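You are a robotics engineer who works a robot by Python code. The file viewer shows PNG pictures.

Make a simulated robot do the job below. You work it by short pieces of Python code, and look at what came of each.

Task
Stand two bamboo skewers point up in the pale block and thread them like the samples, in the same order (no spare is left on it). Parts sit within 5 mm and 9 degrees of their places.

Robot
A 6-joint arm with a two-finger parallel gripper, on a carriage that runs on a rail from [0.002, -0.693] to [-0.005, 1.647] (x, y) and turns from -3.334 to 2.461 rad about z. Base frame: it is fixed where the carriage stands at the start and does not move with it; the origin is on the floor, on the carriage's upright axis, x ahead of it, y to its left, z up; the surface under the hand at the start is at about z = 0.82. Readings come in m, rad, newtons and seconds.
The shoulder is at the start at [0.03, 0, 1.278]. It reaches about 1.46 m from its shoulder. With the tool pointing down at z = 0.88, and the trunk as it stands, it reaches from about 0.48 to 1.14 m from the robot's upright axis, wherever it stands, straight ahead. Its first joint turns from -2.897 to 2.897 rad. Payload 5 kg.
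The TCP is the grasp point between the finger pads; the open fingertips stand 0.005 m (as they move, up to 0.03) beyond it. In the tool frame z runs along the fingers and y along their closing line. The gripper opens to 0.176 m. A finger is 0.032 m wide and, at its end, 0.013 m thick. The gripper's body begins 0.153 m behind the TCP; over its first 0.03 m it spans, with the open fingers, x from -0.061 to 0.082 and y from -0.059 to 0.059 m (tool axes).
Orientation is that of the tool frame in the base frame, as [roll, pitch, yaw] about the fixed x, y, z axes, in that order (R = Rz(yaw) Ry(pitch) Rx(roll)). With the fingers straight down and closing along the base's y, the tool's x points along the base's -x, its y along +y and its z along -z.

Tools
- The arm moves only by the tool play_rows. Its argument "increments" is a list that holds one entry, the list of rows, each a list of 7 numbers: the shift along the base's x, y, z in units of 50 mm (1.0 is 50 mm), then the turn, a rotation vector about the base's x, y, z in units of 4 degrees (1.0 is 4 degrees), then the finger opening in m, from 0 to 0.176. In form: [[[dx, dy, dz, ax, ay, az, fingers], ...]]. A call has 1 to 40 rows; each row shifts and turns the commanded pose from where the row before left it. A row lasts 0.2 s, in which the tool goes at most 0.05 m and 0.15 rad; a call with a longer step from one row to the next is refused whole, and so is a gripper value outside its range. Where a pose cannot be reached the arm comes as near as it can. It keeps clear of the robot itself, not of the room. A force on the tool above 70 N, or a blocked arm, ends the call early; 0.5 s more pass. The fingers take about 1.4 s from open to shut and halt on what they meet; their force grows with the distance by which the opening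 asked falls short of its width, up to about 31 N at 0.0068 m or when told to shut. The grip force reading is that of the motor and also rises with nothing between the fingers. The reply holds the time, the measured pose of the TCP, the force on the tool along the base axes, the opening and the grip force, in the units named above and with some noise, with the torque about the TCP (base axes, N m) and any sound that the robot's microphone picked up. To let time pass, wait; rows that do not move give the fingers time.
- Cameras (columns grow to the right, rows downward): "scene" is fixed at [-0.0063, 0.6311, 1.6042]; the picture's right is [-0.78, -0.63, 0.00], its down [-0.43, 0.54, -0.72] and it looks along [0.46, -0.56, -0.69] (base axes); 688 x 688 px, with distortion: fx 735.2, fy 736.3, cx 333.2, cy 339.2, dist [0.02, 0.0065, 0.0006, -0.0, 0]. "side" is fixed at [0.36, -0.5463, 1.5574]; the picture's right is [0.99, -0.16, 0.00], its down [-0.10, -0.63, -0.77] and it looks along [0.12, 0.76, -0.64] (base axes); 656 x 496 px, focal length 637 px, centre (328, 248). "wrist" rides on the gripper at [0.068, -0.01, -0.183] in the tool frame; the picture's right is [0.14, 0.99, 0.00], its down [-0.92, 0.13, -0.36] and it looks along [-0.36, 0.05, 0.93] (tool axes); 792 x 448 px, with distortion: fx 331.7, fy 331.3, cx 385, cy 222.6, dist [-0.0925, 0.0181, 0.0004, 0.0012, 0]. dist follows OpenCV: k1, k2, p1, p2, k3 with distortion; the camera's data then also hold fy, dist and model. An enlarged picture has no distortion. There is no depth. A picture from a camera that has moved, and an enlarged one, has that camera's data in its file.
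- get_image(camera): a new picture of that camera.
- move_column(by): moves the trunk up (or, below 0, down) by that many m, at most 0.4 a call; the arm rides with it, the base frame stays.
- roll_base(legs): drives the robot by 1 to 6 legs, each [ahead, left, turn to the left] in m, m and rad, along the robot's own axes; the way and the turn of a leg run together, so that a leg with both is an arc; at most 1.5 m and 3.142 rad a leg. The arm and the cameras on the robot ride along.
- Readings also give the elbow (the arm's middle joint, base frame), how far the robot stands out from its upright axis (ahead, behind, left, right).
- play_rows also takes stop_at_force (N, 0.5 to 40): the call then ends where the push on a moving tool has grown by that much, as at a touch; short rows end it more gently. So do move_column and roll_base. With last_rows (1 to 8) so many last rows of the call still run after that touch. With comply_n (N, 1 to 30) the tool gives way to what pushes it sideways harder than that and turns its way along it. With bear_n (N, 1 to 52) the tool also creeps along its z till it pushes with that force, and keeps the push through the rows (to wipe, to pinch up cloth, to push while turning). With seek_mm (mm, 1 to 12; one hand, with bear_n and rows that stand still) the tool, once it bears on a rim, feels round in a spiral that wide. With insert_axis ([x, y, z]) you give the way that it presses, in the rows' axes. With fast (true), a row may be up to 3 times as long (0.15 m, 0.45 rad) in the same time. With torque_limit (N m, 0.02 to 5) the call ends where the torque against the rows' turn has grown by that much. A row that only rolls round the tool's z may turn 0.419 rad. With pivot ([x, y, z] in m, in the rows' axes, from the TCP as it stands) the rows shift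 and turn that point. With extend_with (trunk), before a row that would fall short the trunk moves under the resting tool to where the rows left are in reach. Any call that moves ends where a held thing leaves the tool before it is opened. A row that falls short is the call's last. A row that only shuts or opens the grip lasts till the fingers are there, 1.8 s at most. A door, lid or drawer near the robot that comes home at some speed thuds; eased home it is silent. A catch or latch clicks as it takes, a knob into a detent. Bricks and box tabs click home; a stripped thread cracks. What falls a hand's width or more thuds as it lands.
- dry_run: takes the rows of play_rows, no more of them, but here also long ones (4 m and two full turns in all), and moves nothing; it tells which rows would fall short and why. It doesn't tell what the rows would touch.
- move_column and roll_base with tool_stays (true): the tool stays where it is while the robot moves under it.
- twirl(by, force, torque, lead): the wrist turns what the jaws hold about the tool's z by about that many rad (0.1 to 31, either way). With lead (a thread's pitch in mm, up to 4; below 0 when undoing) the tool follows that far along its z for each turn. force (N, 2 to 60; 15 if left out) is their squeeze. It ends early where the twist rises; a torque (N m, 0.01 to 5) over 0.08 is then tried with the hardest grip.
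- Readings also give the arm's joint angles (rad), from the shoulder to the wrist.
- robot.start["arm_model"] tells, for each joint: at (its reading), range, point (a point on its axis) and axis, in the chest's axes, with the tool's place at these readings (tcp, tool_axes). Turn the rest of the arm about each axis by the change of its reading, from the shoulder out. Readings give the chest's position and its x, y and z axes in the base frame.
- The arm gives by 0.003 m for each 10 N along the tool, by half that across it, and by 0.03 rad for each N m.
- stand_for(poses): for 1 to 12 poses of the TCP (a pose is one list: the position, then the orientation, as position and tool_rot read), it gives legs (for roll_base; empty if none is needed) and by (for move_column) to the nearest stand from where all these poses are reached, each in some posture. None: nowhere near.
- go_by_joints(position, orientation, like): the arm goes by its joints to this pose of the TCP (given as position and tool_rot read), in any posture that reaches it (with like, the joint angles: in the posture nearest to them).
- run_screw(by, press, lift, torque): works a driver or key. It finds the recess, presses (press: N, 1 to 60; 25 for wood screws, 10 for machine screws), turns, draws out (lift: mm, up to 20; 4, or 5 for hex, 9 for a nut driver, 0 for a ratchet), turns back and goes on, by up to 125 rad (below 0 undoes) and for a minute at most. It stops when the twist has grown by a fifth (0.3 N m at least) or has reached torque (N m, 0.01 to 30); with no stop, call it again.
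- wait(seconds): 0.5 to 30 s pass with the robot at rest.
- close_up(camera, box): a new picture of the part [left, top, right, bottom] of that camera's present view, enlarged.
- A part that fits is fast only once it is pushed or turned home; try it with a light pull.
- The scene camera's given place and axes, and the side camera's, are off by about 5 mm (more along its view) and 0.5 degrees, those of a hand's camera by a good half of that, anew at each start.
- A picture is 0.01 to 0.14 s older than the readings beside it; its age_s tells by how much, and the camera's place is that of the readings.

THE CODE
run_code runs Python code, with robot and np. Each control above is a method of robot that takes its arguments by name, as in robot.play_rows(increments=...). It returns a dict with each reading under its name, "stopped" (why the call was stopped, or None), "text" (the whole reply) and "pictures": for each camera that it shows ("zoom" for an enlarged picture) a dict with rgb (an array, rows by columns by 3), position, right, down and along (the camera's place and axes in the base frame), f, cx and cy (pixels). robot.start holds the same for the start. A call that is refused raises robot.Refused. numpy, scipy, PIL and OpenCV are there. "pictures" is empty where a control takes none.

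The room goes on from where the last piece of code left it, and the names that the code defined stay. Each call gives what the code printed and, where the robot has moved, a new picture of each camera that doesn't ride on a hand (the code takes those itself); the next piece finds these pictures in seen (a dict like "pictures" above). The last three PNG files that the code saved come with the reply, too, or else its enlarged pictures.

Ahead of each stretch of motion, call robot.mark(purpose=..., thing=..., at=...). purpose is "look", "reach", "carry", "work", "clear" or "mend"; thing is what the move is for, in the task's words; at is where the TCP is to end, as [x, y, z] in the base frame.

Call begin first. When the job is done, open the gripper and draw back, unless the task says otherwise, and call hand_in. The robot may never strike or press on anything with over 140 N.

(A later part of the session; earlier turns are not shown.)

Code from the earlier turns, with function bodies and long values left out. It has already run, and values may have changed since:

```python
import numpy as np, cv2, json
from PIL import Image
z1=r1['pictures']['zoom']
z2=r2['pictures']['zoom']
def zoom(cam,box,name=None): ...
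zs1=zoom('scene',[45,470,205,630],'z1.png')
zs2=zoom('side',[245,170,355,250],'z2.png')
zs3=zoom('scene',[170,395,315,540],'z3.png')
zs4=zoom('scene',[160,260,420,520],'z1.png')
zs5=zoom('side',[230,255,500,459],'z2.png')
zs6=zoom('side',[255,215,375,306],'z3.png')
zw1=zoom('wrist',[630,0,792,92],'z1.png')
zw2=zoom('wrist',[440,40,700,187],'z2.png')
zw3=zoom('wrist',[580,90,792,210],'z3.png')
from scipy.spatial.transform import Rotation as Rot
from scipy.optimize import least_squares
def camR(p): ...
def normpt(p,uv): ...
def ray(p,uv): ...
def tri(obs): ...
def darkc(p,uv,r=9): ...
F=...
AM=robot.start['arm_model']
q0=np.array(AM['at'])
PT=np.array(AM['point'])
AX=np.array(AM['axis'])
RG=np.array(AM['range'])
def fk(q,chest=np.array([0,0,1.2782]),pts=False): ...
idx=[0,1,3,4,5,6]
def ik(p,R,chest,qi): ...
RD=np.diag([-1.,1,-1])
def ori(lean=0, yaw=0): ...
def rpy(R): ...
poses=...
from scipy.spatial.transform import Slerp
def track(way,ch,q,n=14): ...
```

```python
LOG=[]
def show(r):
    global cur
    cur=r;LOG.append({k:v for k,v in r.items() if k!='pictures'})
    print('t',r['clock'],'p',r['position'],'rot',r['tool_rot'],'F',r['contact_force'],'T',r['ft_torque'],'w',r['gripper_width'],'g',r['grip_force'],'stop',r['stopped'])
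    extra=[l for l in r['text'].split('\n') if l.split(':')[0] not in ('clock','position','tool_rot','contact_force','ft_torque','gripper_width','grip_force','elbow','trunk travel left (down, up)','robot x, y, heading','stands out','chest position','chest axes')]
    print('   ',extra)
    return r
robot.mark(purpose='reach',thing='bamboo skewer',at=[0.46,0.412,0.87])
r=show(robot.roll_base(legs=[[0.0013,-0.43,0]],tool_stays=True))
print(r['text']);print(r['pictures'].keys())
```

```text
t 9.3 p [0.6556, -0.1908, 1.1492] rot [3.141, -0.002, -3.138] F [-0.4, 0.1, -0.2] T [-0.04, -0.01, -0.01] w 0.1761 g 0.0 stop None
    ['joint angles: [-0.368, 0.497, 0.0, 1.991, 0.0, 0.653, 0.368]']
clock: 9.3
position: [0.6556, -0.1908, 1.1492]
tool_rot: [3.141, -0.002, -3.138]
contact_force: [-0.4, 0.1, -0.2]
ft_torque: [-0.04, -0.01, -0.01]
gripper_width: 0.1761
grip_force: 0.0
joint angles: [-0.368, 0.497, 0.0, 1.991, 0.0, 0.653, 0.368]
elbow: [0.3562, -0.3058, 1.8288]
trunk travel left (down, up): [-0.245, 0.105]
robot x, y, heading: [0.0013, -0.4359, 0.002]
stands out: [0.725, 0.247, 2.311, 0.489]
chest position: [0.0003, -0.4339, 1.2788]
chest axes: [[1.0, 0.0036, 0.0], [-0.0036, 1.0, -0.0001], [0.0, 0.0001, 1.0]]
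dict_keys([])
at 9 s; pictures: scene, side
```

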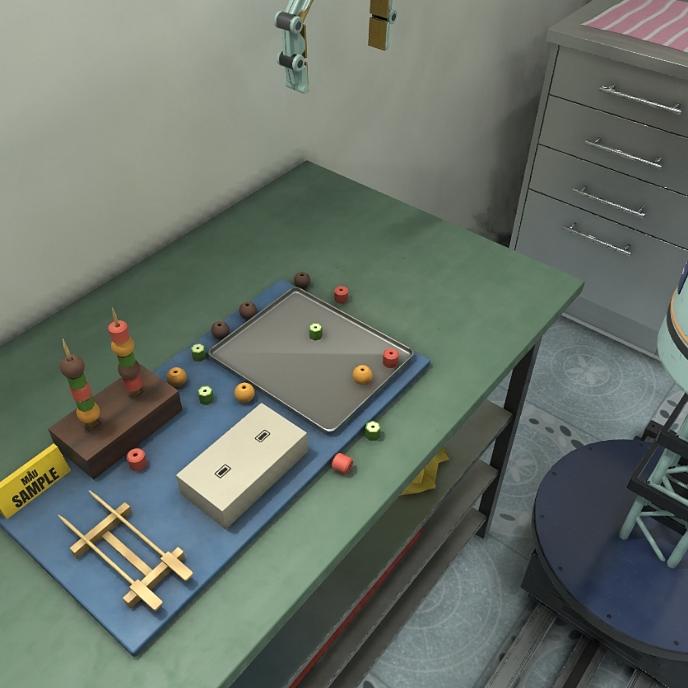

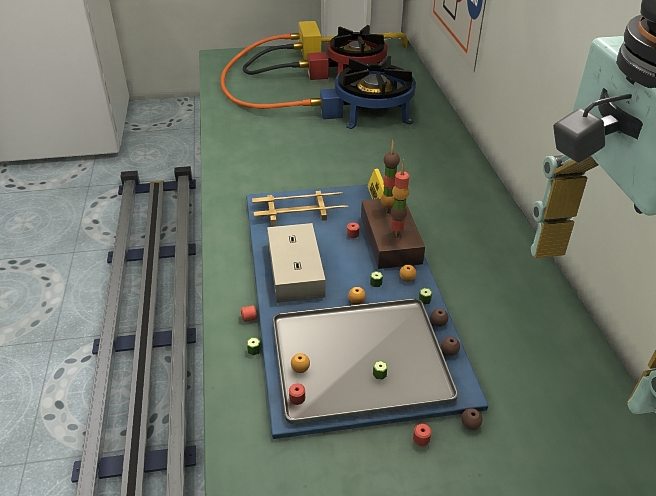

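```python
def pose(r=None):
    r=r or cur
    return np.array(r['position'],float),Rot.from_euler('xyz',r['tool_rot']).as_matrix()
def plan(ways,w,v=0.18,wv=0.55,blend=0.03,acc=0.35,start=None,wfun=None):
    """ways: list of (p,R); rounded polyline, eased speed -> rows"""
    p0,R0=start or pose()
    P=[p0]+[np.array(a[0],float) for a in ways];Rs=[R0]+[a[1] for a in ways]
    L=[max(np.linalg.norm(P[i+1]-P[i]),Rot.from_matrix(Rs[i+1]@Rs[i].T).magnitude()*v/wv,1e-6) for i in range(len(P)-1)]
    S=np.r_[0,np.cumsum(L)];sl=Slerp(S,Rot.from_matrix(Rs));P=np.array(P)
    lin=lambda s:np.array([np.interp(s,S,P[:,k]) for k in range(3)])
    bl=blend if np.ndim(blend) else [blend]*len(P)
    def at(s):
        for i in range(1,len(P)-1):
            b=min(bl[i-1],L[i-1]*(0.5 if i>1 else 1),L[i]*(0.5 if i<len(P)-2 else 1))
            if abs(s-S[i])<b:
                t=(s-S[i]+b)/(2*b)
                return (1-t)**2*lin(S[i]-b)+2*t*(1-t)*P[i]+t*t*lin(S[i]+b)
        return lin(s)
    D=S[-1];ta=v/acc
    if D<v*ta: ta=np.sqrt(D/acc);T=2*ta
    else: T=D/v+ta
    n=max(1,int(np.ceil(T/0.2)));vm=D/(T-ta)
    def sof(t):
        if t<ta: return 0.5*vm/ta*t*t
        if t>T-ta: return D-0.5*vm/ta*(T-t)**2
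        return 0.5*vm*ta+vm*(t-ta)
    rows=[];pp,Rp=p0,R0
    for i in range(1,n+1):
        s=min(max(sof(T*i/n),0),D);p=at(s);R=sl(s).as_matrix()
        rows.append([*((p-pp)/0.05),*(np.degrees(Rot.from_matrix(R@Rp.T).as_rotvec())/4),w if wfun is None else wfun(s,p)]);pp,Rp=p,R
    return [[float(x) for x in r] for r in rows]
def go(ways,w,v=0.18,wv=0.55,blend=0.03,acc=0.35,wfun=None,start=None,extra=[],pre=[],**kw):
    rows=pre+plan(ways,w,v,wv,blend,acc,start,wfun)+extra
    assert len(rows)<=40,len(rows)
    r=show(robot.play_rows(increments=[rows],**kw))
    p,R=pose();print('    err mm',np.round((p-np.array(ways[-1][0]))*1000,1),'deg',np.round(np.degrees(Rot.from_matrix(R@ways[-1][1].T).as_rotvec()),2),'rows',len(rows))
    return r
def img(cam,name=None):
    p=robot.get_image(camera=cam)['pictures'][cam]
    if name: Image.fromarray(p['rgb']).save(name)
    return p
A_pose=pose()
A_sc=zoom('scene',[270,0,400,110],'a1.png');A_sd=zoom('side',[500,170,610,270],'a2.png');A_w=img('wrist','a3.png')
A_w1=zoom('wrist',[490,200,640,310],'a4.png');A_w2=zoom('wrist',[140,160,290,270],'a5.png')
r=go([([0.555,0.14,1.155],ori(-10))],0.022,v=0.2)
B_pose=pose()
B_w=img('wrist','z1.png')
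```

```text
t 12.4 p [0.5549, 0.1411, 1.1538] rot [-3.139, -0.171, -3.136] F [0.0, 0.6, -1.6] T [0.04, 0.03, 0.03] w 0.0225 g 0.1 stop None
    ['joint angles: [-0.777, 0.665, 0.0, 1.632, 0.145, 0.972, 0.688]', "joints allow a turn about the tool's z of: [2.269, -3.665]"]
    err mm [-0.1  1.1 -1.2] deg [-0.15 -0.2   0.35] rows 12
at 12 s; pictures: scene, side, a4.png, a5.png, z1.png
```

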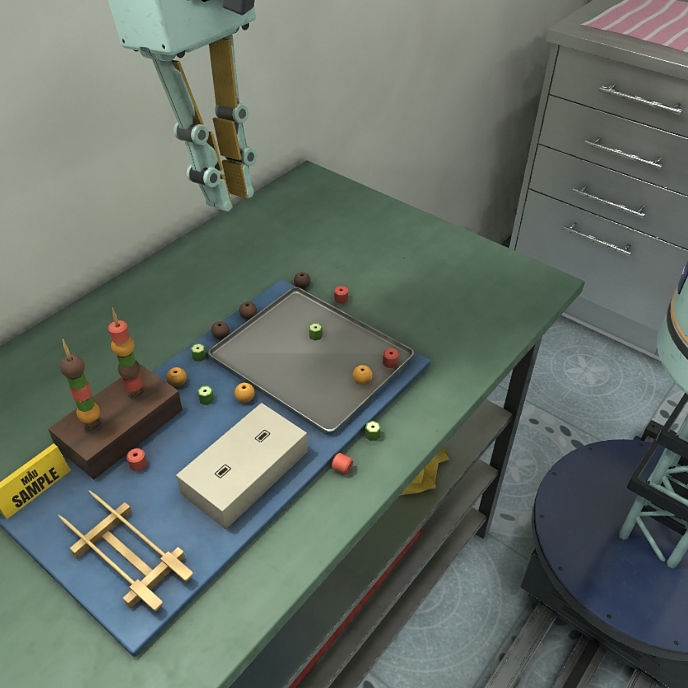

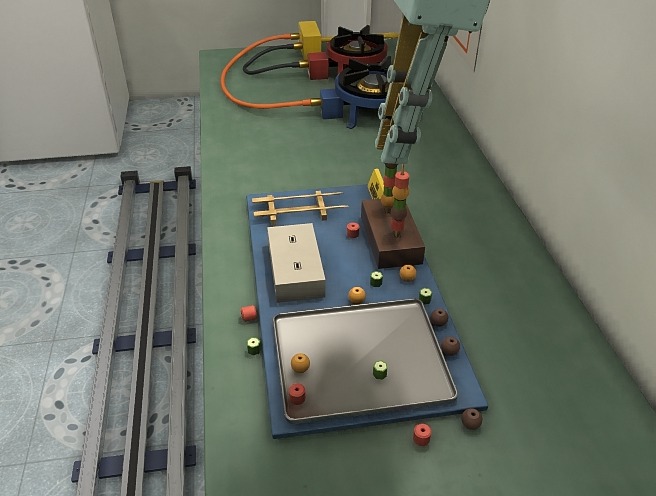

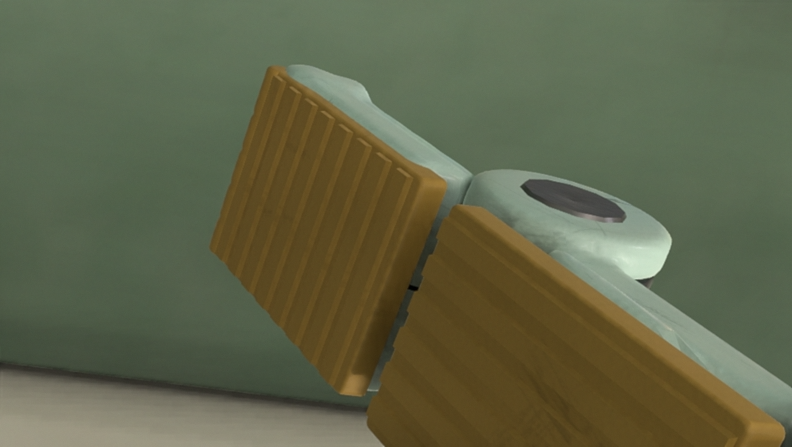

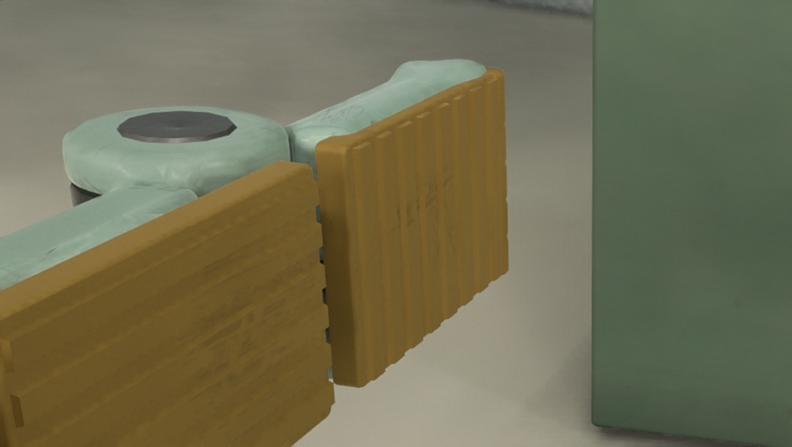

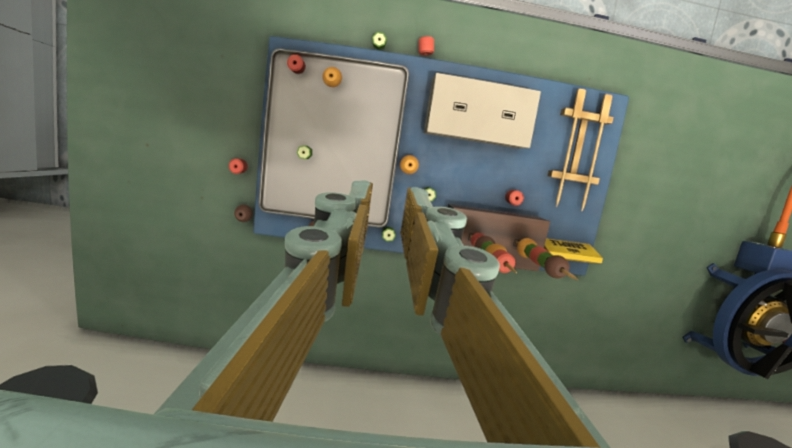

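```python
B1z=zoom('wrist',[270,20,460,128],'z1.png')
B2z=zoom('wrist',[220,125,450,255],'z2.png')
B3z=zoom('wrist',[400,65,660,215],'z3.png')
B4z=zoom('wrist',[450,190,620,290],'b4.png')
B5z=zoom('wrist',[310,165,470,255],'b5.png')
B_sc=zoom('scene',[160,100,280,220],'b6.png');B_sd=zoom('side',[340,80,460,171],'b7.png')
```

```text
at 12 s; pictures: b5.png, b6.png, b7.png
```

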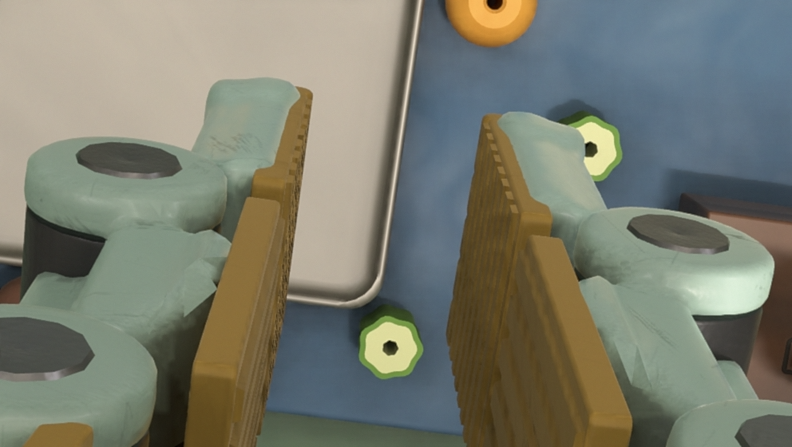

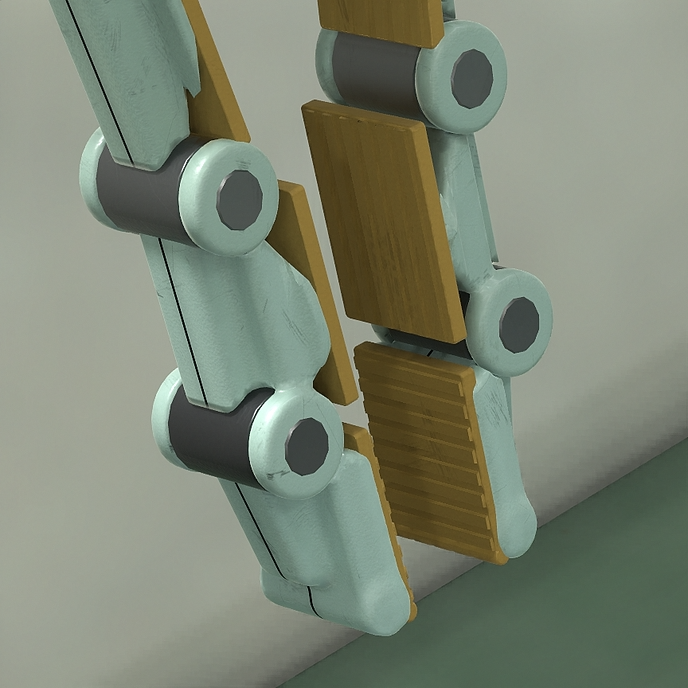

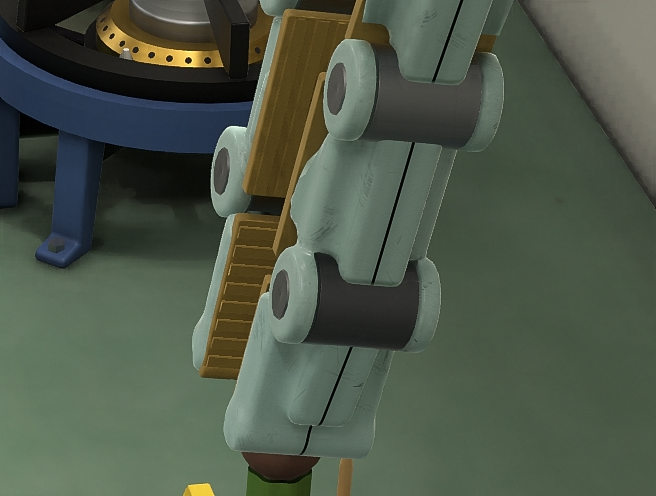

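```python
for n,z in (('z1.png',B1z),('z2.png',B2z),('z3.png',B3z)): Image.fromarray(z['rgb']).save(n)
```

```text
at 12 s; pictures: z1.png, z2.png, z3.png
```

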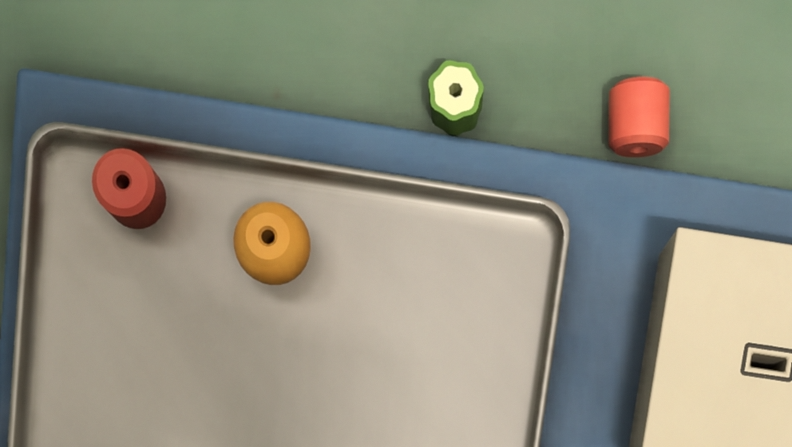

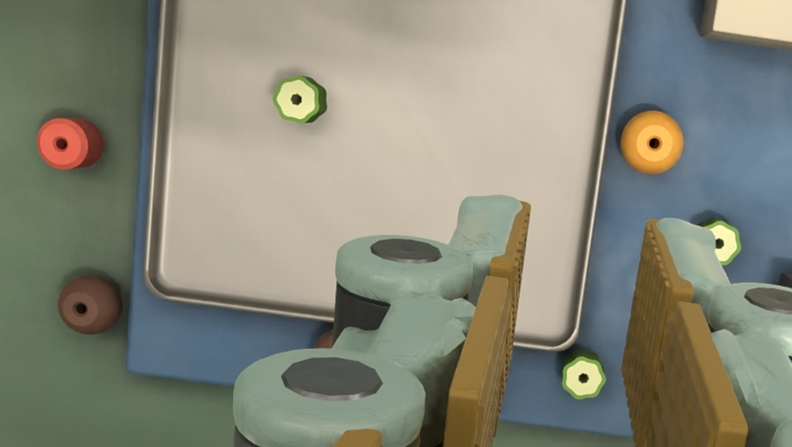

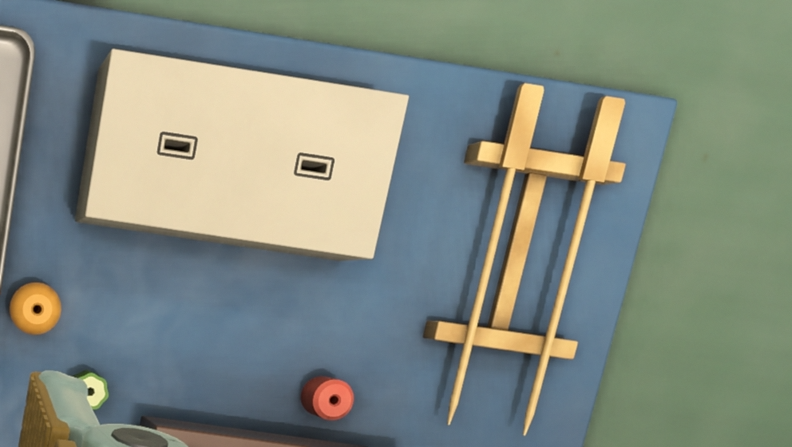

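```python
def add(k,p,uv,r=None):
    F.setdefault(k,[]).append((p,darkc(p,uv,r) if r else uv))
for k,uv in dict(R2=(122,180),O3=(268,236),G4=(455,90)).items(): add(k,B1z,uv,11)
add('blk_mn',B1z,(677,227))
for k,uv in dict(R1=(61,143),B1=(80,308),G1=(296,99),O2=(654,143),G2=(583,378)).items(): add(k,B2z,uv,9)
add('R4',B3z,(334,399),8)
for k,uv in dict(slotN=(177,145.3),slotF=(314,166.3),blk_mn=(112,49),blk_mf=(409,95),blk_pf=(373,258),blk_pn=(85,217),tipN=(449.5,425),tipF=(525,435)).items(): add(k,B3z,uv)
# tool-fixed, mirrored pairs: name -> list of (side, toolpose, picture, uv)
TF={'capD22':[(1,B_pose,B_sc,(307,446)),(1,B_pose,B_sd,(221.5,171)),(1,B_pose,B5z,(678,234)),(-1,B_pose,B_sc,(519,325)),(-1,B_pose,B_sd,(280.5,293)),(-1,B_pose,B5z,(128,160))],
'capP22':[(1,B_pose,B_sc,(240,200)),(-1,B_pose,B_sc,(472.5,79)),(-1,B_pose,B_sd,(337,88)),(-1,B_pose,B2z,(332,378))],
'tip22':[(1,B_pose,B_sd,(201,376)),(1,B_pose,B5z,(484,116)),(-1,B_pose,B_sc,(501,564)),(-1,B_pose,B5z,(311,91))]}
def camid(p):
    q=np.array(p['position'])
    if np.linalg.norm(q-[-0.0063,0.6311,1.6042])<0.01: return 0
    if np.linalg.norm(q-[0.36,-0.5463,1.5574])<0.01: return 1
    return 2
CAL=np.zeros((3,6))
def cpose(p,cal=None):
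    c=(CAL if cal is None else cal)[camid(p)]
    if '_R' not in p: p['_R']=camR(p)
    R=p['_R']
    return np.array(p['position'])+R@c[:3],R@cv2.Rodrigues(c[3:])[0]
def ray(p,uv):
    n=normpt(p,uv);o,R=cpose(p);d=R@np.array([n[0],n[1],1]);return o,d/np.linalg.norm(d)
def proj(p,X):
    o,R=cpose(p);c=R.T@(np.array(X)-o)
    if 'dist' in p:
        K=np.array([[p['f'],0,p['cx']],[0,p.get('fy',p['f']),p['cy']],[0,0,1]])
        return cv2.projectPoints(c[None],np.zeros(3),np.zeros(3),K,np.array(p['dist']))[0][0,0]
    return np.array([p['cx']+p['f']*c[0]/c[2],p['cy']+p['f']*c[1]/c[2]])
def onz(p,uv,z):
    o,d=ray(p,uv);return o+d*(z-o[2])/d[2]
LEVEL=[['slotN','slotF','blk_pn','blk_pf','blk_mn','blk_mf','dk_mn','dk_mf'],['B2','B3'],['O1','O2'],['G2','G3']]
def BA(verbose=True):
    global CAL,PTS,TPTS
    ks=list(F);tk=list(TF);ix={k:i for i,k in enumerate(ks)}
    X0=[tri(F[k])[0] for k in ks]
    T0=[[0.02,0.02,0.0] for k in tk]
    ob=[(i,p,normpt(p,uv)) for i,k in enumerate(ks) for p,uv in F[k]]
    tob=[(i,s,ps,p,normpt(p,uv)) for i,k in enumerate(tk) for s,ps,p,uv in TF[k]]
    allp=[o[1] for o in ob]+[o[3] for o in tob]
    cid=np.array([camid(p) for p in allp]);Rc=np.array([camR(p) for p in allp]);Oc=np.array([p['position'] for p in allp]);N=np.array([o[-1] for o in ob+tob]);sg=np.array([np.hypot(1.2/p['f'],0.0005 if camid(p)==2 else 0.0001) for p in allp])
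    pi=np.array([o[0] for o in ob])
    def res(x,raw=False):
        cal=x[:18].reshape(3,6);X=x[18:18+3*len(ks)].reshape(-1,3);T=x[18+3*len(ks):].reshape(-1,3)
        W=np.vstack([X[pi]]+[ps[0]+ps[1]@(T[i]*[1,s,1]) for i,s,ps,p,n in tob])
        c=np.einsum('nji,nj->ni',Rc,W-Oc)-cal[cid,:3]
        c=np.einsum('nji,nj->ni',Rot.from_rotvec(cal[:,3:]).as_matrix()[cid],c)
        e=(c[:,:2]/c[:,2:]-N)/sg[:,None]
        if raw: return e
        pr=np.r_[(cal[:2]/[.004,.004,.007,.007,.007,.007]).ravel(),cal[2]/[.0025,.0025,.004,.004,.004,.004]]
        lv=[(X[ix[k],2]-np.mean([X[ix[j],2] for j in g]))/0.0004 for g in LEVEL for k in g]
        return np.r_[e.ravel(),pr,lv]
    s=least_squares(res,np.r_[CAL.ravel(),np.ravel(X0),np.ravel(T0)],loss='soft_l1',f_scale=1.5,x_scale=0.001)
    CAL=s.x[:18].reshape(3,6);X=s.x[18:].reshape(-1,3)
    PTS=dict(zip(ks,X));TPTS=dict(zip(tk,X[len(ks):]))
    e=res(s.x,True);sd=np.sqrt(np.diag(np.linalg.inv(s.jac.T@s.jac)))
    print('rms',np.sqrt((e**2).mean()));print(CAL);print(sd[:18].reshape(3,6))
    nm=[ks[o[0]] for o in ob]+[tk[o[0]] for o in tob]
    for n_,c_,e_ in zip(nm,cid,e):
        if np.abs(e_).max()>2.5: print('outlier',n_,c_,e_)
    if verbose:
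        for i,k in enumerate(ks+tk): print(k,X[i],np.round(sd[18+3*i:21+3*i]*1000,1))
BA()
Image.fromarray(B4z['rgb']).save('z1.png');Image.fromarray(A_sc['rgb']).save('z2.png');Image.fromarray(A_sd['rgb']).save('z3.png')
```

```text
rms 0.3359360895865475
[[ 0.0009 -0.0002 -0.0021 -0.0003 -0.0043 -0.0086]
 [-0.0002 -0.0013 -0.002   0.0025 -0.0004 -0.0081]
 [-0.0004 -0.0008 -0.0005  0.0016 -0.0035 -0.0038]]
[[0.002  0.0024 0.0023 0.0022 0.0019 0.0017]
 [0.0021 0.0022 0.0016 0.0015 0.0019 0.0019]
 [0.0003 0.0018 0.0024 0.0022 0.0012 0.0012]]
outlier tip22 0 [-2.5763  0.2176]
B1 [ 0.635  -0.069   0.8444] [2.5 0.6 2.8]
R1 [ 0.5622 -0.0824  0.8429] [2.4 0.6 2.7]
B2 [0.6415 0.0514 0.8562] [2.4 0.6 2.7]
B3 [0.6415 0.1105 0.8562] [2.4 0.7 2.7]
G1 [0.5277 0.0216 0.8555] [2.4 0.5 2.7]
G2 [0.6339 0.1626 0.8515] [2.4 0.6 2.7]
O1 [0.6188 0.2182 0.8557] [2.4 0.7 2.7]
G3 [0.5639 0.2139 0.8514] [2.4 0.6 2.7]
O2 [0.524  0.1777 0.8557] [2.4 0.5 2.7]
O3 [0.4165 0.0493 0.8598] [2.4 0.6 2.7]
R2 [ 0.4057 -0.0038  0.8587] [2.4 0.6 2.7]
G4 [0.3522 0.1081 0.8393] [2.5 0.6 2.7]
R4 [0.5491 0.3471 0.8543] [2.4 0.5 2.7]
slotN [0.4347 0.2327 0.8728] [2.4 0.4 2.6]
slotF [0.4344 0.3027 0.8728] [2.4 0.5 2.6]
blk_pn [0.4747 0.1931 0.8725] [2.4 0.4 2.6]
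blk_pf [0.4738 0.3427 0.8725] [2.4 0.5 2.6]
blk_mn [0.3952 0.1925 0.8725] [2.4 0.4 2.6]
blk_mf [0.3946 0.3422 0.8725] [2.4 0.5 2.6]
blk_mn_b [0.3951 0.1928 0.8337] [2.4 0.5 2.7]
blk_pn_b [0.4747 0.1922 0.8339] [2.4 1.4 3. ]
tipN [0.5539 0.4162 0.849 ] [2.4 0.6 2.7]
tipF [0.5538 0.4602 0.8488] [2.4 0.6 2.7]
sampN [0.6143 0.2886 1.0256] [2.2 0.5 2.5]
sampF [0.6141 0.3587 1.0255] [2.2 0.5 2.5]
sslotN [0.6147 0.2883 0.873 ] [2.4 0.6 2.7]
dk_mn [0.575  0.2484 0.8726] [2.4 0.5 2.6]
dk_mf [0.5743 0.3973 0.8727] [2.4 0.6 2.6]
hN_sh_n [0.4156 0.4099 0.8504] [2.4 0.5 2.7]
hN_sh_f [0.4159 0.4211 0.8503] [2.4 0.5 2.7]
hF_sh_n [0.4154 0.4539 0.8504] [2.5 0.6 2.7]
hF_sh_f [0.4157 0.4655 0.8501] [2.5 0.6 2.7]
hN_end [0.374  0.4158 0.8504] [2.5 0.6 2.7]
hF_end [0.3737 0.4596 0.8503] [2.5 0.6 2.7]
capD22 [ 0.0168  0.0292 -0.0191] [2.  0.1 2.3]
capP22 [ 0.0168  0.0304 -0.069 ] [2.  0.2 2.3]
tip22 [0.0153 0.0116 0.0257] [2.1 0.2 2.3]
at 12 s; pictures: z1.png, z2.png, z3.png
```

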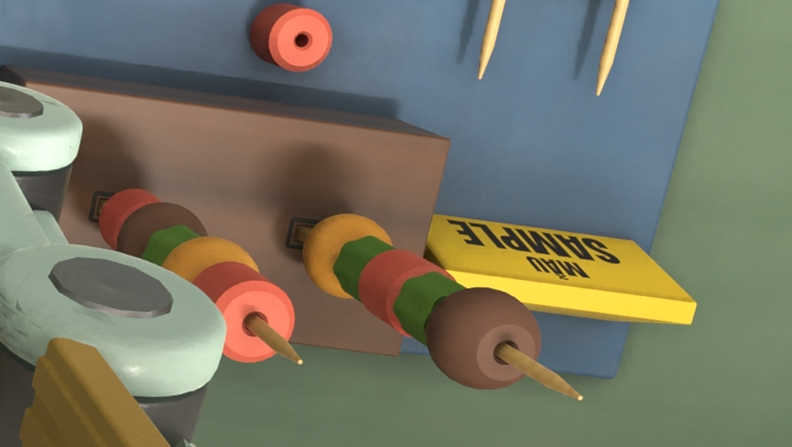

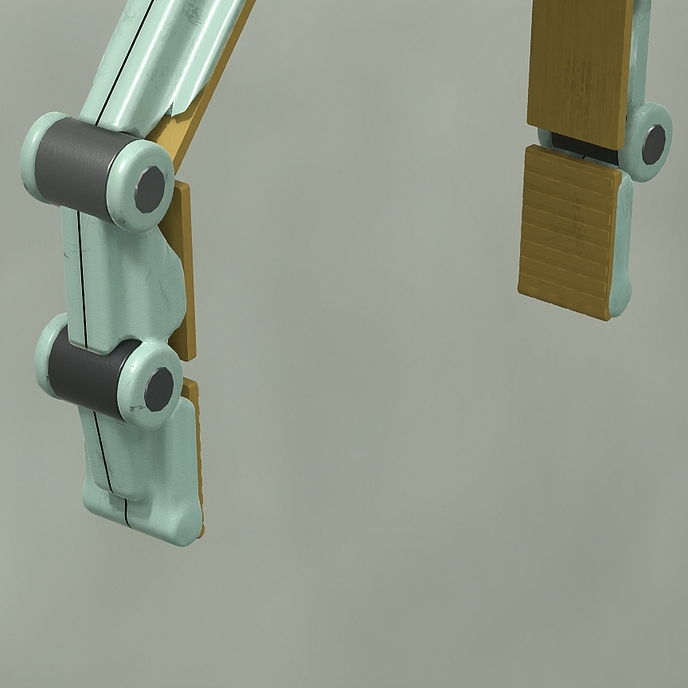

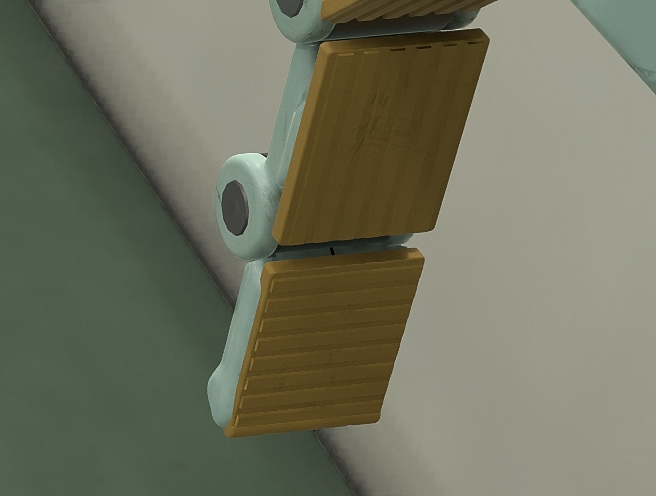

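```python
import inspect
for k in TF: TF[k]=[((1,s,1),a,b,c) for s,a,b,c in TF[k]]
TF['tip176']=[((1,1,1),A_pose,A_sd,(228,436)),((-1,1,1),A_pose,A_sd,(381,421)),((1,-1,1),A_pose,A_sc,(606,321)),((-1,-1,1),A_pose,A_sc,(517,292)),((1,1,1),A_pose,A_w1,(269,67)),((-1,1,1),A_pose,A_w1,(209,250)),((1,-1,1),A_pose,A_w2,(504,70)),((-1,-1,1),A_pose,A_w2,(509,271))]
TF['capD176']=[((1,1,1),A_pose,A_sc,(158.5,388.5)),((1,-1,1),A_pose,A_sc,(653.5,145)),((1,1,1),A_pose,A_sd,(235,207)),((1,1,1),A_pose,A_w1,(574,202)),((1,-1,1),A_pose,A_w2,(177,126))]
TF['tip22'].append(((-1,1,1),B_pose,B5z,(446,333)))
add('sampN',B4z,(300.5,362));add('sampF',B4z,(580,398));add('dk_mf',B4z,(450,138))
def BA(verbose=True):
    global CAL,PTS,TPTS
    ks=list(F);tk=list(TF);ix={k:i for i,k in enumerate(ks)}
    X0=[tri(F[k])[0] for k in ks]
    T0=[[0.02,0.02,0.0] for k in tk]
    ob=[(i,p,normpt(p,uv)) for i,k in enumerate(ks) for p,uv in F[k]]
    tob=[(i,s,ps,p,normpt(p,uv)) for i,k in enumerate(tk) for s,ps,p,uv in TF[k]]
    allp=[o[1] for o in ob]+[o[3] for o in tob]
    cid=np.array([camid(p) for p in allp]);Rc=np.array([camR(p) for p in allp]);Oc=np.array([p['position'] for p in allp]);N=np.array([o[-1] for o in ob+tob]);sg=np.array([np.hypot(0.8/p['f'],0.0006 if camid(p)==2 else 0.0001) for p in allp])
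    sg[len(ob):]*=2
    pi=np.array([o[0] for o in ob])
    def res(x,raw=False):
        cal=x[:18].reshape(3,6);X=x[18:18+3*len(ks)].reshape(-1,3);T=x[18+3*len(ks):].reshape(-1,3)
        W=np.vstack([X[pi]]+[ps[0]+ps[1]@(T[i]*s) for i,s,ps,p,n in tob])
        c=np.einsum('nji,nj->ni',Rc,W-Oc)-cal[cid,:3]
        c=np.einsum('nji,nj->ni',Rot.from_rotvec(cal[:,3:]).as_matrix()[cid],c)
        e=(c[:,:2]/c[:,2:]-N)/sg[:,None]
        if raw: return e
        pr=np.r_[(cal[:2]/[.003,.003,.005,.006,.006,.008]).ravel(),cal[2]/[.002,.002,.003,.004,.004,.004]]
        lv=[(X[ix[k],2]-np.mean([X[ix[j],2] for j in g]))/0.0004 for g in LEVEL for k in g]
        return np.r_[e.ravel(),pr,lv]
    s=least_squares(res,np.r_[CAL.ravel(),np.ravel(X0),np.ravel(T0)],loss='soft_l1',f_scale=1.5,x_scale=0.001)
    CAL=s.x[:18].reshape(3,6);X=s.x[18:].reshape(-1,3)
    PTS=dict(zip(ks,X));TPTS=dict(zip(tk,X[len(ks):]))
    e=res(s.x,True);sd=np.sqrt(np.diag(np.linalg.inv(s.jac.T@s.jac)))
    print('rms',np.sqrt((e**2).mean()));print(CAL);print(sd[:18].reshape(3,6))
    nm=[ks[o[0]] for o in ob]+[tk[o[0]] for o in tob]
    for n_,c_,e_ in zip(nm,cid,e):
        if np.abs(e_).max()>2.5: print('outlier',n_,c_,e_)
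    for i,k in enumerate(ks+tk):
        if verbose is True or (verbose and k in verbose): print(k,X[i],np.round(sd[18+3*i:21+3*i]*1000,1))
# rack features
F['bar_c1']=[(zs1,(272,263)),(zs2,(437,234))]
F['barT_n']=[(zs1,(343,141)),(zs2,(487,276))]
F['barT_nb']=[(zs1,(372,184)),(zs2,(457,311))]
F['barH_n']=[(zs1,(573,333)),(zs2,(186,305))]
F['barH_nb']=[(zs1,(600,379)),(zs2,(156,340))]
F['bar_c2']=[(zs1,(247,288)),(zs2,(433,220))]
del F['bar_c1']
BA()
r=go([([0.50,0.416,1.16],ori(-20))],0.018,v=0.2)
C_pose=pose();C_w=img('wrist','z1.png')
```

```text
rms 0.43305624598562864
[[ 0.0017  0.0006 -0.0032  0.0003 -0.0042 -0.0086]
 [-0.0008 -0.0021 -0.0022  0.0017 -0.0005 -0.0082]
 [-0.0001 -0.0017 -0.0012  0.0011 -0.004  -0.0038]]
[[0.0012 0.0016 0.0009 0.0013 0.0013 0.0013]
 [0.001  0.0016 0.0009 0.0011 0.0014 0.0013]
 [0.0002 0.0007 0.0015 0.0017 0.0008 0.0008]]
B1 [ 0.6342 -0.0692  0.8448] [0.7 0.4 1.9]
R1 [ 0.5614 -0.0825  0.8433] [0.6 0.4 1.8]
B2 [0.6407 0.0513 0.8564] [0.7 0.4 1.8]
B3 [0.6407 0.1104 0.8564] [0.7 0.4 1.8]
G1 [0.527  0.0215 0.8557] [0.7 0.4 1.8]
G2 [0.6332 0.1626 0.8516] [0.7 0.4 1.8]
O1 [0.6181 0.2182 0.8559] [0.7 0.4 1.8]
G3 [0.5632 0.2139 0.8515] [0.7 0.4 1.8]
O2 [0.5233 0.1777 0.8558] [0.7 0.4 1.8]
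O3 [0.4156 0.0492 0.86  ] [0.7 0.4 1.8]
R2 [ 0.4049 -0.004   0.8589] [0.7 0.4 1.8]
G4 [0.3514 0.108  0.8393] [0.7 0.4 1.8]
R4 [0.5484 0.3471 0.8542] [0.8 0.4 1.8]
slotN [0.4339 0.2326 0.8728] [0.7 0.3 1.8]
slotF [0.4336 0.3027 0.8728] [0.7 0.3 1.8]
blk_pn [0.4739 0.1931 0.8725] [0.7 0.3 1.8]
blk_pf [0.4731 0.3427 0.8724] [0.8 0.3 1.8]
blk_mn [0.3943 0.1925 0.8725] [0.7 0.3 1.8]
blk_mf [0.3938 0.3422 0.8723] [0.8 0.3 1.8]
blk_mn_b [0.3943 0.1927 0.8337] [0.8 0.4 1.8]
blk_pn_b [0.4739 0.1922 0.8338] [0.7 1.1 2.1]
tipN [0.5532 0.4163 0.8489] [0.8 0.4 1.8]
tipF [0.5531 0.4603 0.8487] [0.8 0.4 1.9]
sampN [0.6137 0.2886 1.0257] [0.6 0.3 1.7]
sampF [0.6135 0.3587 1.0254] [0.6 0.3 1.7]
sslotN [0.614  0.2883 0.873 ] [0.8 0.4 1.9]
dk_mn [0.5742 0.2484 0.8727] [0.7 0.4 1.8]
dk_mf [0.5735 0.3974 0.8726] [0.8 0.4 1.8]
hN_sh_n [0.4148 0.4099 0.8502] [0.8 0.4 1.8]
hN_sh_f [0.4151 0.4211 0.8501] [0.9 0.4 1.8]
hF_sh_n [0.4147 0.454  0.8502] [0.9 0.4 1.9]
hF_sh_f [0.415  0.4655 0.8499] [0.9 0.4 1.9]
hN_end [0.3732 0.4159 0.8501] [0.9 0.4 1.8]
hF_end [0.3729 0.4597 0.85  ] [0.9 0.4 1.9]
barT_n [0.5077 0.3982 0.8462] [0.8 0.4 1.8]
barT_nb [0.4983 0.3983 0.8336] [0.8 0.4 1.9]
barH_n [0.4127 0.3976 0.8457] [0.9 0.4 1.8]
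barH_nb [0.4033 0.3982 0.8329] [0.9 0.4 1.9]
bar_c2 [0.4966 0.4426 0.8371] [0.9 0.4 1.9]
capD22 [ 0.0177  0.0293 -0.0193] [0.3 0.2 1.6]
capP22 [ 0.0177  0.0304 -0.0692] [0.4 0.2 1.6]
tip22 [0.0161 0.0116 0.0258] [0.3 0.2 1.7]
tip176 [0.0161 0.0879 0.0006] [0.2 0.3 1.7]
capD176 [ 0.0169  0.1061 -0.0432] [0.3 0.3 1.6]
t 14.9 p [0.5003, 0.4156, 1.1619] rot [-3.14, -0.349, 3.14] F [-0.6, 0.5, 0.9] T [-0.03, -0.13, -0.01] w 0.0183 g 0.1 stop None
    ['joint angles: [-0.967, 1.005, 0.0, 0.904, 0.286, 1.442, 0.904]', "joints allow a turn about the tool's z of: [2.094, -3.84]"]
    err mm [ 0.3 -0.4  1.9] deg [-0.09 -0.   -0.06] rows 10
at 15 s; pictures: scene, side, z1.png
```

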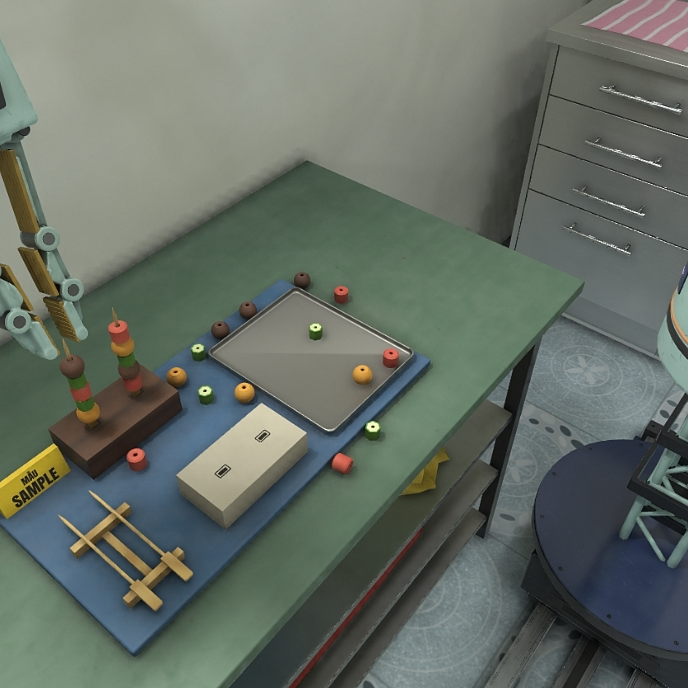

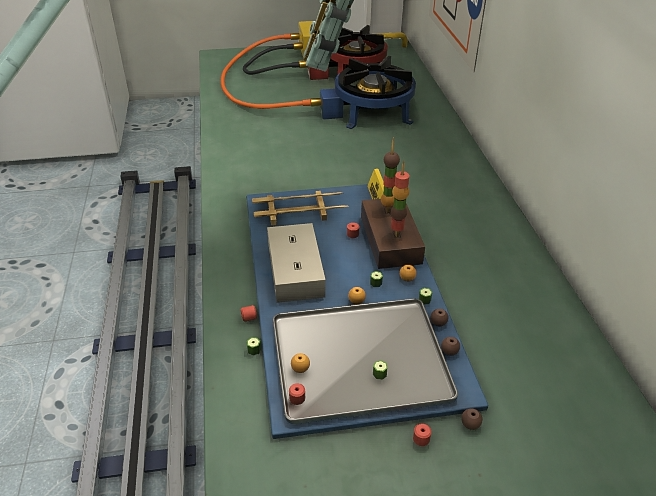

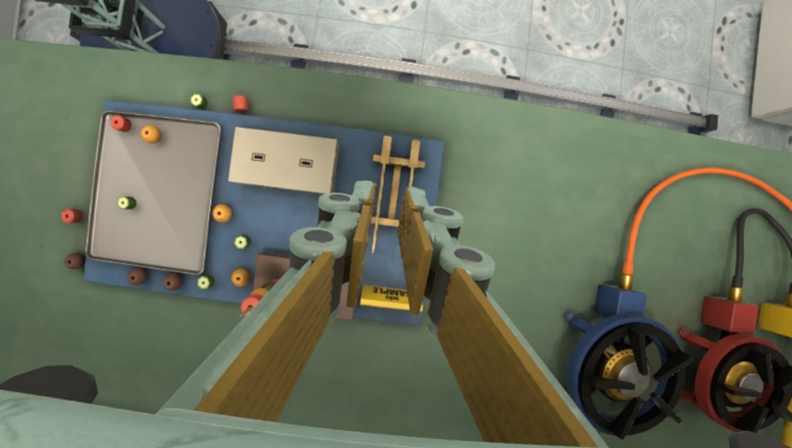

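```python
SZ={'scene':(688,688),'side':(656,496),'wrist':(792,448)}
def zat(cam,X,mag=6,name=None,base=None):
    base=base or img(cam)
    u,v=proj(base,X);W,H=SZ[cam];w,h=W/mag,H/mag
    if not(0<u<W and 0<v<H): return None
    l=np.clip(u-w/2,0,W-w);t=np.clip(v-h/2,0,H-h)
    return zoom(cam,[round(l),round(t),round(l+w),round(t+h)],name)
def slotc(z,X):
    u,v=proj(z,X);o,_=cpose(z);r=int(0.016*z['f']/np.linalg.norm(X-o)*1.2)
    u0,v0=max(int(u)-r,0),max(int(v)-r,0)
    g=z['rgb'][v0:v0+2*r,u0:u0+2*r].astype(float).mean(2)
    g=cv2.resize(g,None,fx=3,fy=3,interpolation=cv2.INTER_CUBIC)
    m=(g<0.68*np.median(g)).astype(np.uint8)
    cs,_=cv2.findContours(m,cv2.RETR_EXTERNAL,cv2.CHAIN_APPROX_NONE);c=max(cs,key=cv2.contourArea);M=cv2.moments(c)
    return (u0+(M['m10']/M['m00']-1)/3,v0+(M['m01']/M['m00']-1)/3)
def auto(cam,names,tol=0.002):
    base=img(cam);tiles=[]
    for k in names:
        X=PTS[k];z=zat(cam,X,6,base=base)
        if z is None: continue
        uv=proj(z,X);o,R=cpose(z);sc=z['f']/((X-o)@R[:,2])
        try: m=slotc(z,X) if k.startswith('slot') else darkc(z,darkc(z,uv,int(0.0048*sc)),int(0.0048*sc))
        except Exception as ex: print(k,'fail');continue
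        d=(np.array(m)-uv)/sc;ok=np.linalg.norm(d)<tol
        print(k,np.round(d*1000,2),ok,end='; ')
        if ok: F[k].append((z,m))
    print()
auto('wrist',['slotN','slotF','R2','O3','G4','G1','R1','B1','B2','B3','G2','O1','G3','O2'])
for c in ('scene','side'): auto(c,['slotN','slotF','R2','O3','G4','G1','R1','B1','B2','B3','G2','O1','G3','O2','R4'])
r=show(robot.move_column(by=-0.2))
D_pose=pose();D_w=img('wrist','z1.png')
D_wz=zoom('wrist',[290,110,500,230],'z2.png')
D_sc=zat('scene',D_pose[0],5,'z3.png');D_sd=zat('side',D_pose[0],6)
```

```text
slotN [-2.65  1.09] False; slotF [-2.22  1.24] False; R2 [-3.3   0.99] False; O3 [-3.18  1.08] False; G4 [-2.96  0.89] False; G1 [-3.53  1.53] False; R1 [-3.88  1.62] False; B1 [-3.99  1.93] False; B2 [-3.45  2.13] False; B3 [-3.06  2.34] False; G2 [-2.82  2.4 ] False; O1 [-2.58  2.36] False; G3 [-2.49  2.05] False; O2 [-2.63  1.72] False; 
slotN [-0.06 -0.09] True; slotF [-0.18 -0.13] True; R2 [0.07 0.29] True; O3 [0.08 0.25] True; G4 [-0.05  0.03] True; G1 [0.12 0.12] True; R1 [0.28 0.17] True; B1 [0.28 0.28] True; B2 [0.26 0.24] True; B3 [0.16 0.3 ] True; G2 [0.03 0.09] True; O1 [-0.01  0.04] True; G3 [0.   0.17] True; O2 [-0.05  0.19] True; R4 [-0.1  -0.01] True; 
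slotN [-0.08  0.01] True; slotF [-0.1   0.02] True; R2 [0.09 0.44] True; O3 [0.09 0.49] True; G4 [0.02 0.32] True; G1 [0.02 0.15] True; R1 [-0.01  0.32] True; B1 [0.  0.3] True; B2 [-0.09  0.41] True; B3 [-0.01  0.31] True; G2 [0.02 0.04] True; O1 [0.07 0.12] True; G3 [-0.02  0.19] True; O2 [-0.06  0.19] True; R4 [-0.06  0.02] True; 
t 17.9 p [0.5006, 0.4159, 0.9613] rot [-3.14, -0.35, 3.133] F [0.4, 0.7, 0.3] T [-0.02, 0.06, 0.0] w 0.0183 g 0.1 stop None
    ['joint angles: [-0.965, 1.004, 0.0, 0.909, 0.291, 1.436, 0.908]']
at 18 s; pictures: scene, side, z1.png, z2.png, z3.png
```

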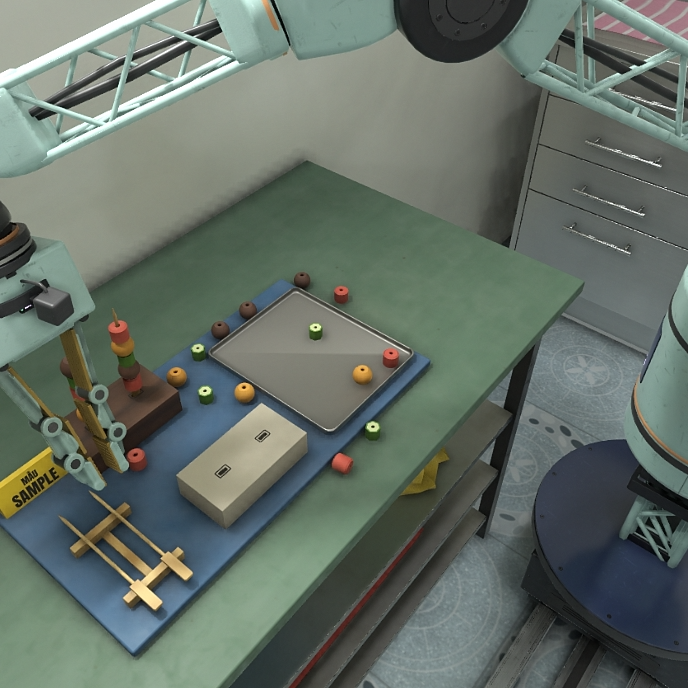

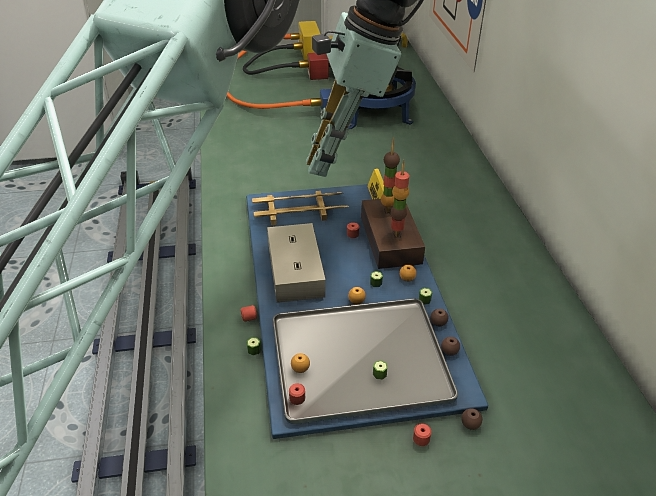

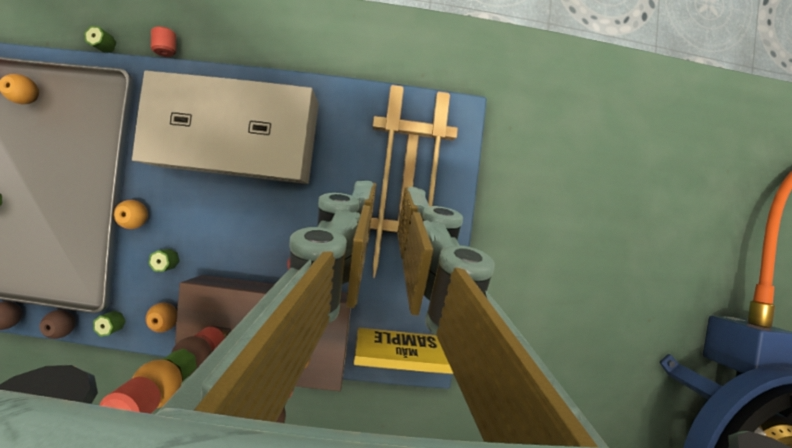

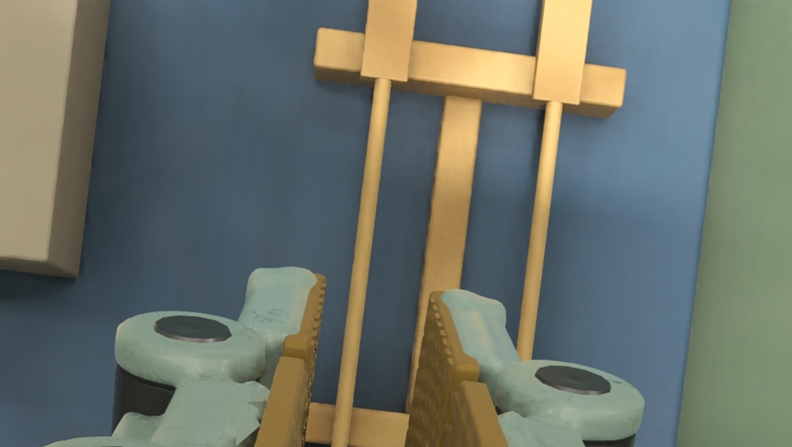

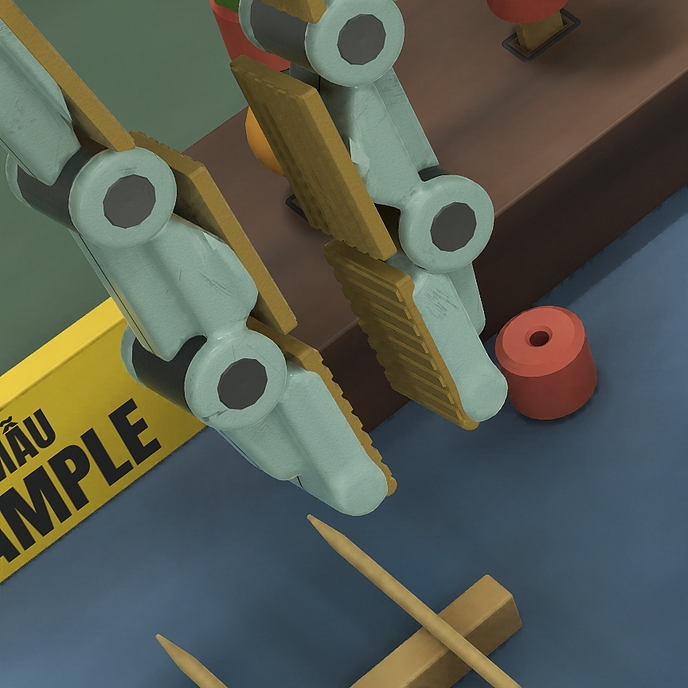

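```python
auto('wrist',['slotN','slotF','O3','G4','B3','G2','O1','G3','O2'],tol=0)
print({k:v for k,v in D_w.items() if k!='rgb'})
for nm,ps,w_ in (('A',A_pose,A_w),('B',B_pose,B_w),('C',C_pose,C_w),('D',D_pose,D_w)):
    print(nm,ps[1].T@(w_['position']-ps[0]),Rot.from_matrix(ps[1].T@camR(w_)).as_rotvec())
for i in range(4):
    w_=img('wrist');print(w_['position'],w_['right'],w_['along'])
for k,s,uv in (('capD22',1,(242,384)),('capD22',-1,(453,226)),('capP22',1,(129.5,201)),('capP22',-1,(361.5,39))):
    T=TPTS[k]-[0,0.0021,0];X=D_pose[0]+D_pose[1]@(T*[1,s,1]);print(k,s,proj(D_sc,X),uv,proj(D_sd,X),proj(D_wz,X))
for k in ('hN_sh_n','hN_sh_f','hF_sh_n','hF_sh_f','blk_pf'): print(k,proj(D_wz,PTS[k]))
Image.fromarray(D_sd['rgb']).save('z1.png')
zoom('side',[290,0,440,113],'z2.png');zb=zoom('scene',[0,220,150,370],'z3.png')
```

```text
slotN [-1.85  0.3 ] False; slotF [-1.17  0.36] False; O3 [-3.13  0.39] False; G4 [-2.72 -0.1 ] False; B3 [-1.8   1.92] False; G2 [-1.65  1.89] False; O1 [-1.24  1.67] False; G3 [-1.27  1.36] False; O2 [-1.62  1.12] False; 
{'position': array([0.4989, 0.4064, 1.1562]), 'right': array([-0.122 ,  0.9914,  0.047 ]), 'down': array([0.9924, 0.1211, 0.0218]), 'along': array([ 0.0159,  0.0493, -0.9987]), 'f': 331.7, 'cx': 385.0, 'cy': 222.6, 'fy': 331.3, 'dist': array([-0.0925,  0.0181,  0.0004,  0.0012,  0.    ]), 'model': 'radial', 'age_s': 0.029}
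A [ 0.0675 -0.0094 -0.1814] [-0.3056 -0.2681  1.4155]
B [ 0.0681 -0.0099 -0.1823] [-0.3055 -0.2638  1.4173]
C [ 0.0682 -0.0102 -0.1825] [-0.3051 -0.2666  1.4151]
D [ 0.0684 -0.0098 -0.1825] [-0.3041 -0.2631  1.4143]
[0.4989 0.4064 1.1562] [-0.122   0.9914  0.047 ] [ 0.0159  0.0493 -0.9987]
[0.4989 0.4064 1.1562] [-0.122   0.9914  0.047 ] [ 0.0159  0.0493 -0.9987]
[0.4989 0.4064 1.1562] [-0.122   0.9914  0.047 ] [ 0.0159  0.0493 -0.9987]
[0.4989 0.4064 1.1562] [-0.122   0.9914  0.047 ] [ 0.0159  0.0493 -0.9987]
capD22 1 [239.6317 377.9985] (242, 384) [281.7494 131.3057] [569.9549 383.0411]
capD22 -1 [450.338  221.6553] (453, 226) [306.0536 225.8341] [192.3193 331.3802]
capP22 1 [127.1843 195.1261] (129.5, 201) [338.1549 -16.5411] [656.8117 542.3247]
capP22 -1 [358.4906  34.3659] (361.5, 39) [366.493   78.8013] [116.313  471.5387]
hN_sh_n [363.0143  73.2344]
hN_sh_f [406.6049  80.7126]
hF_sh_n [534.7011  96.5353]
hF_sh_f [578.8397 104.2633]
blk_pf [ 49.5846 257.4494]
at 18 s; pictures: z1.png, z2.png, z3.png
```

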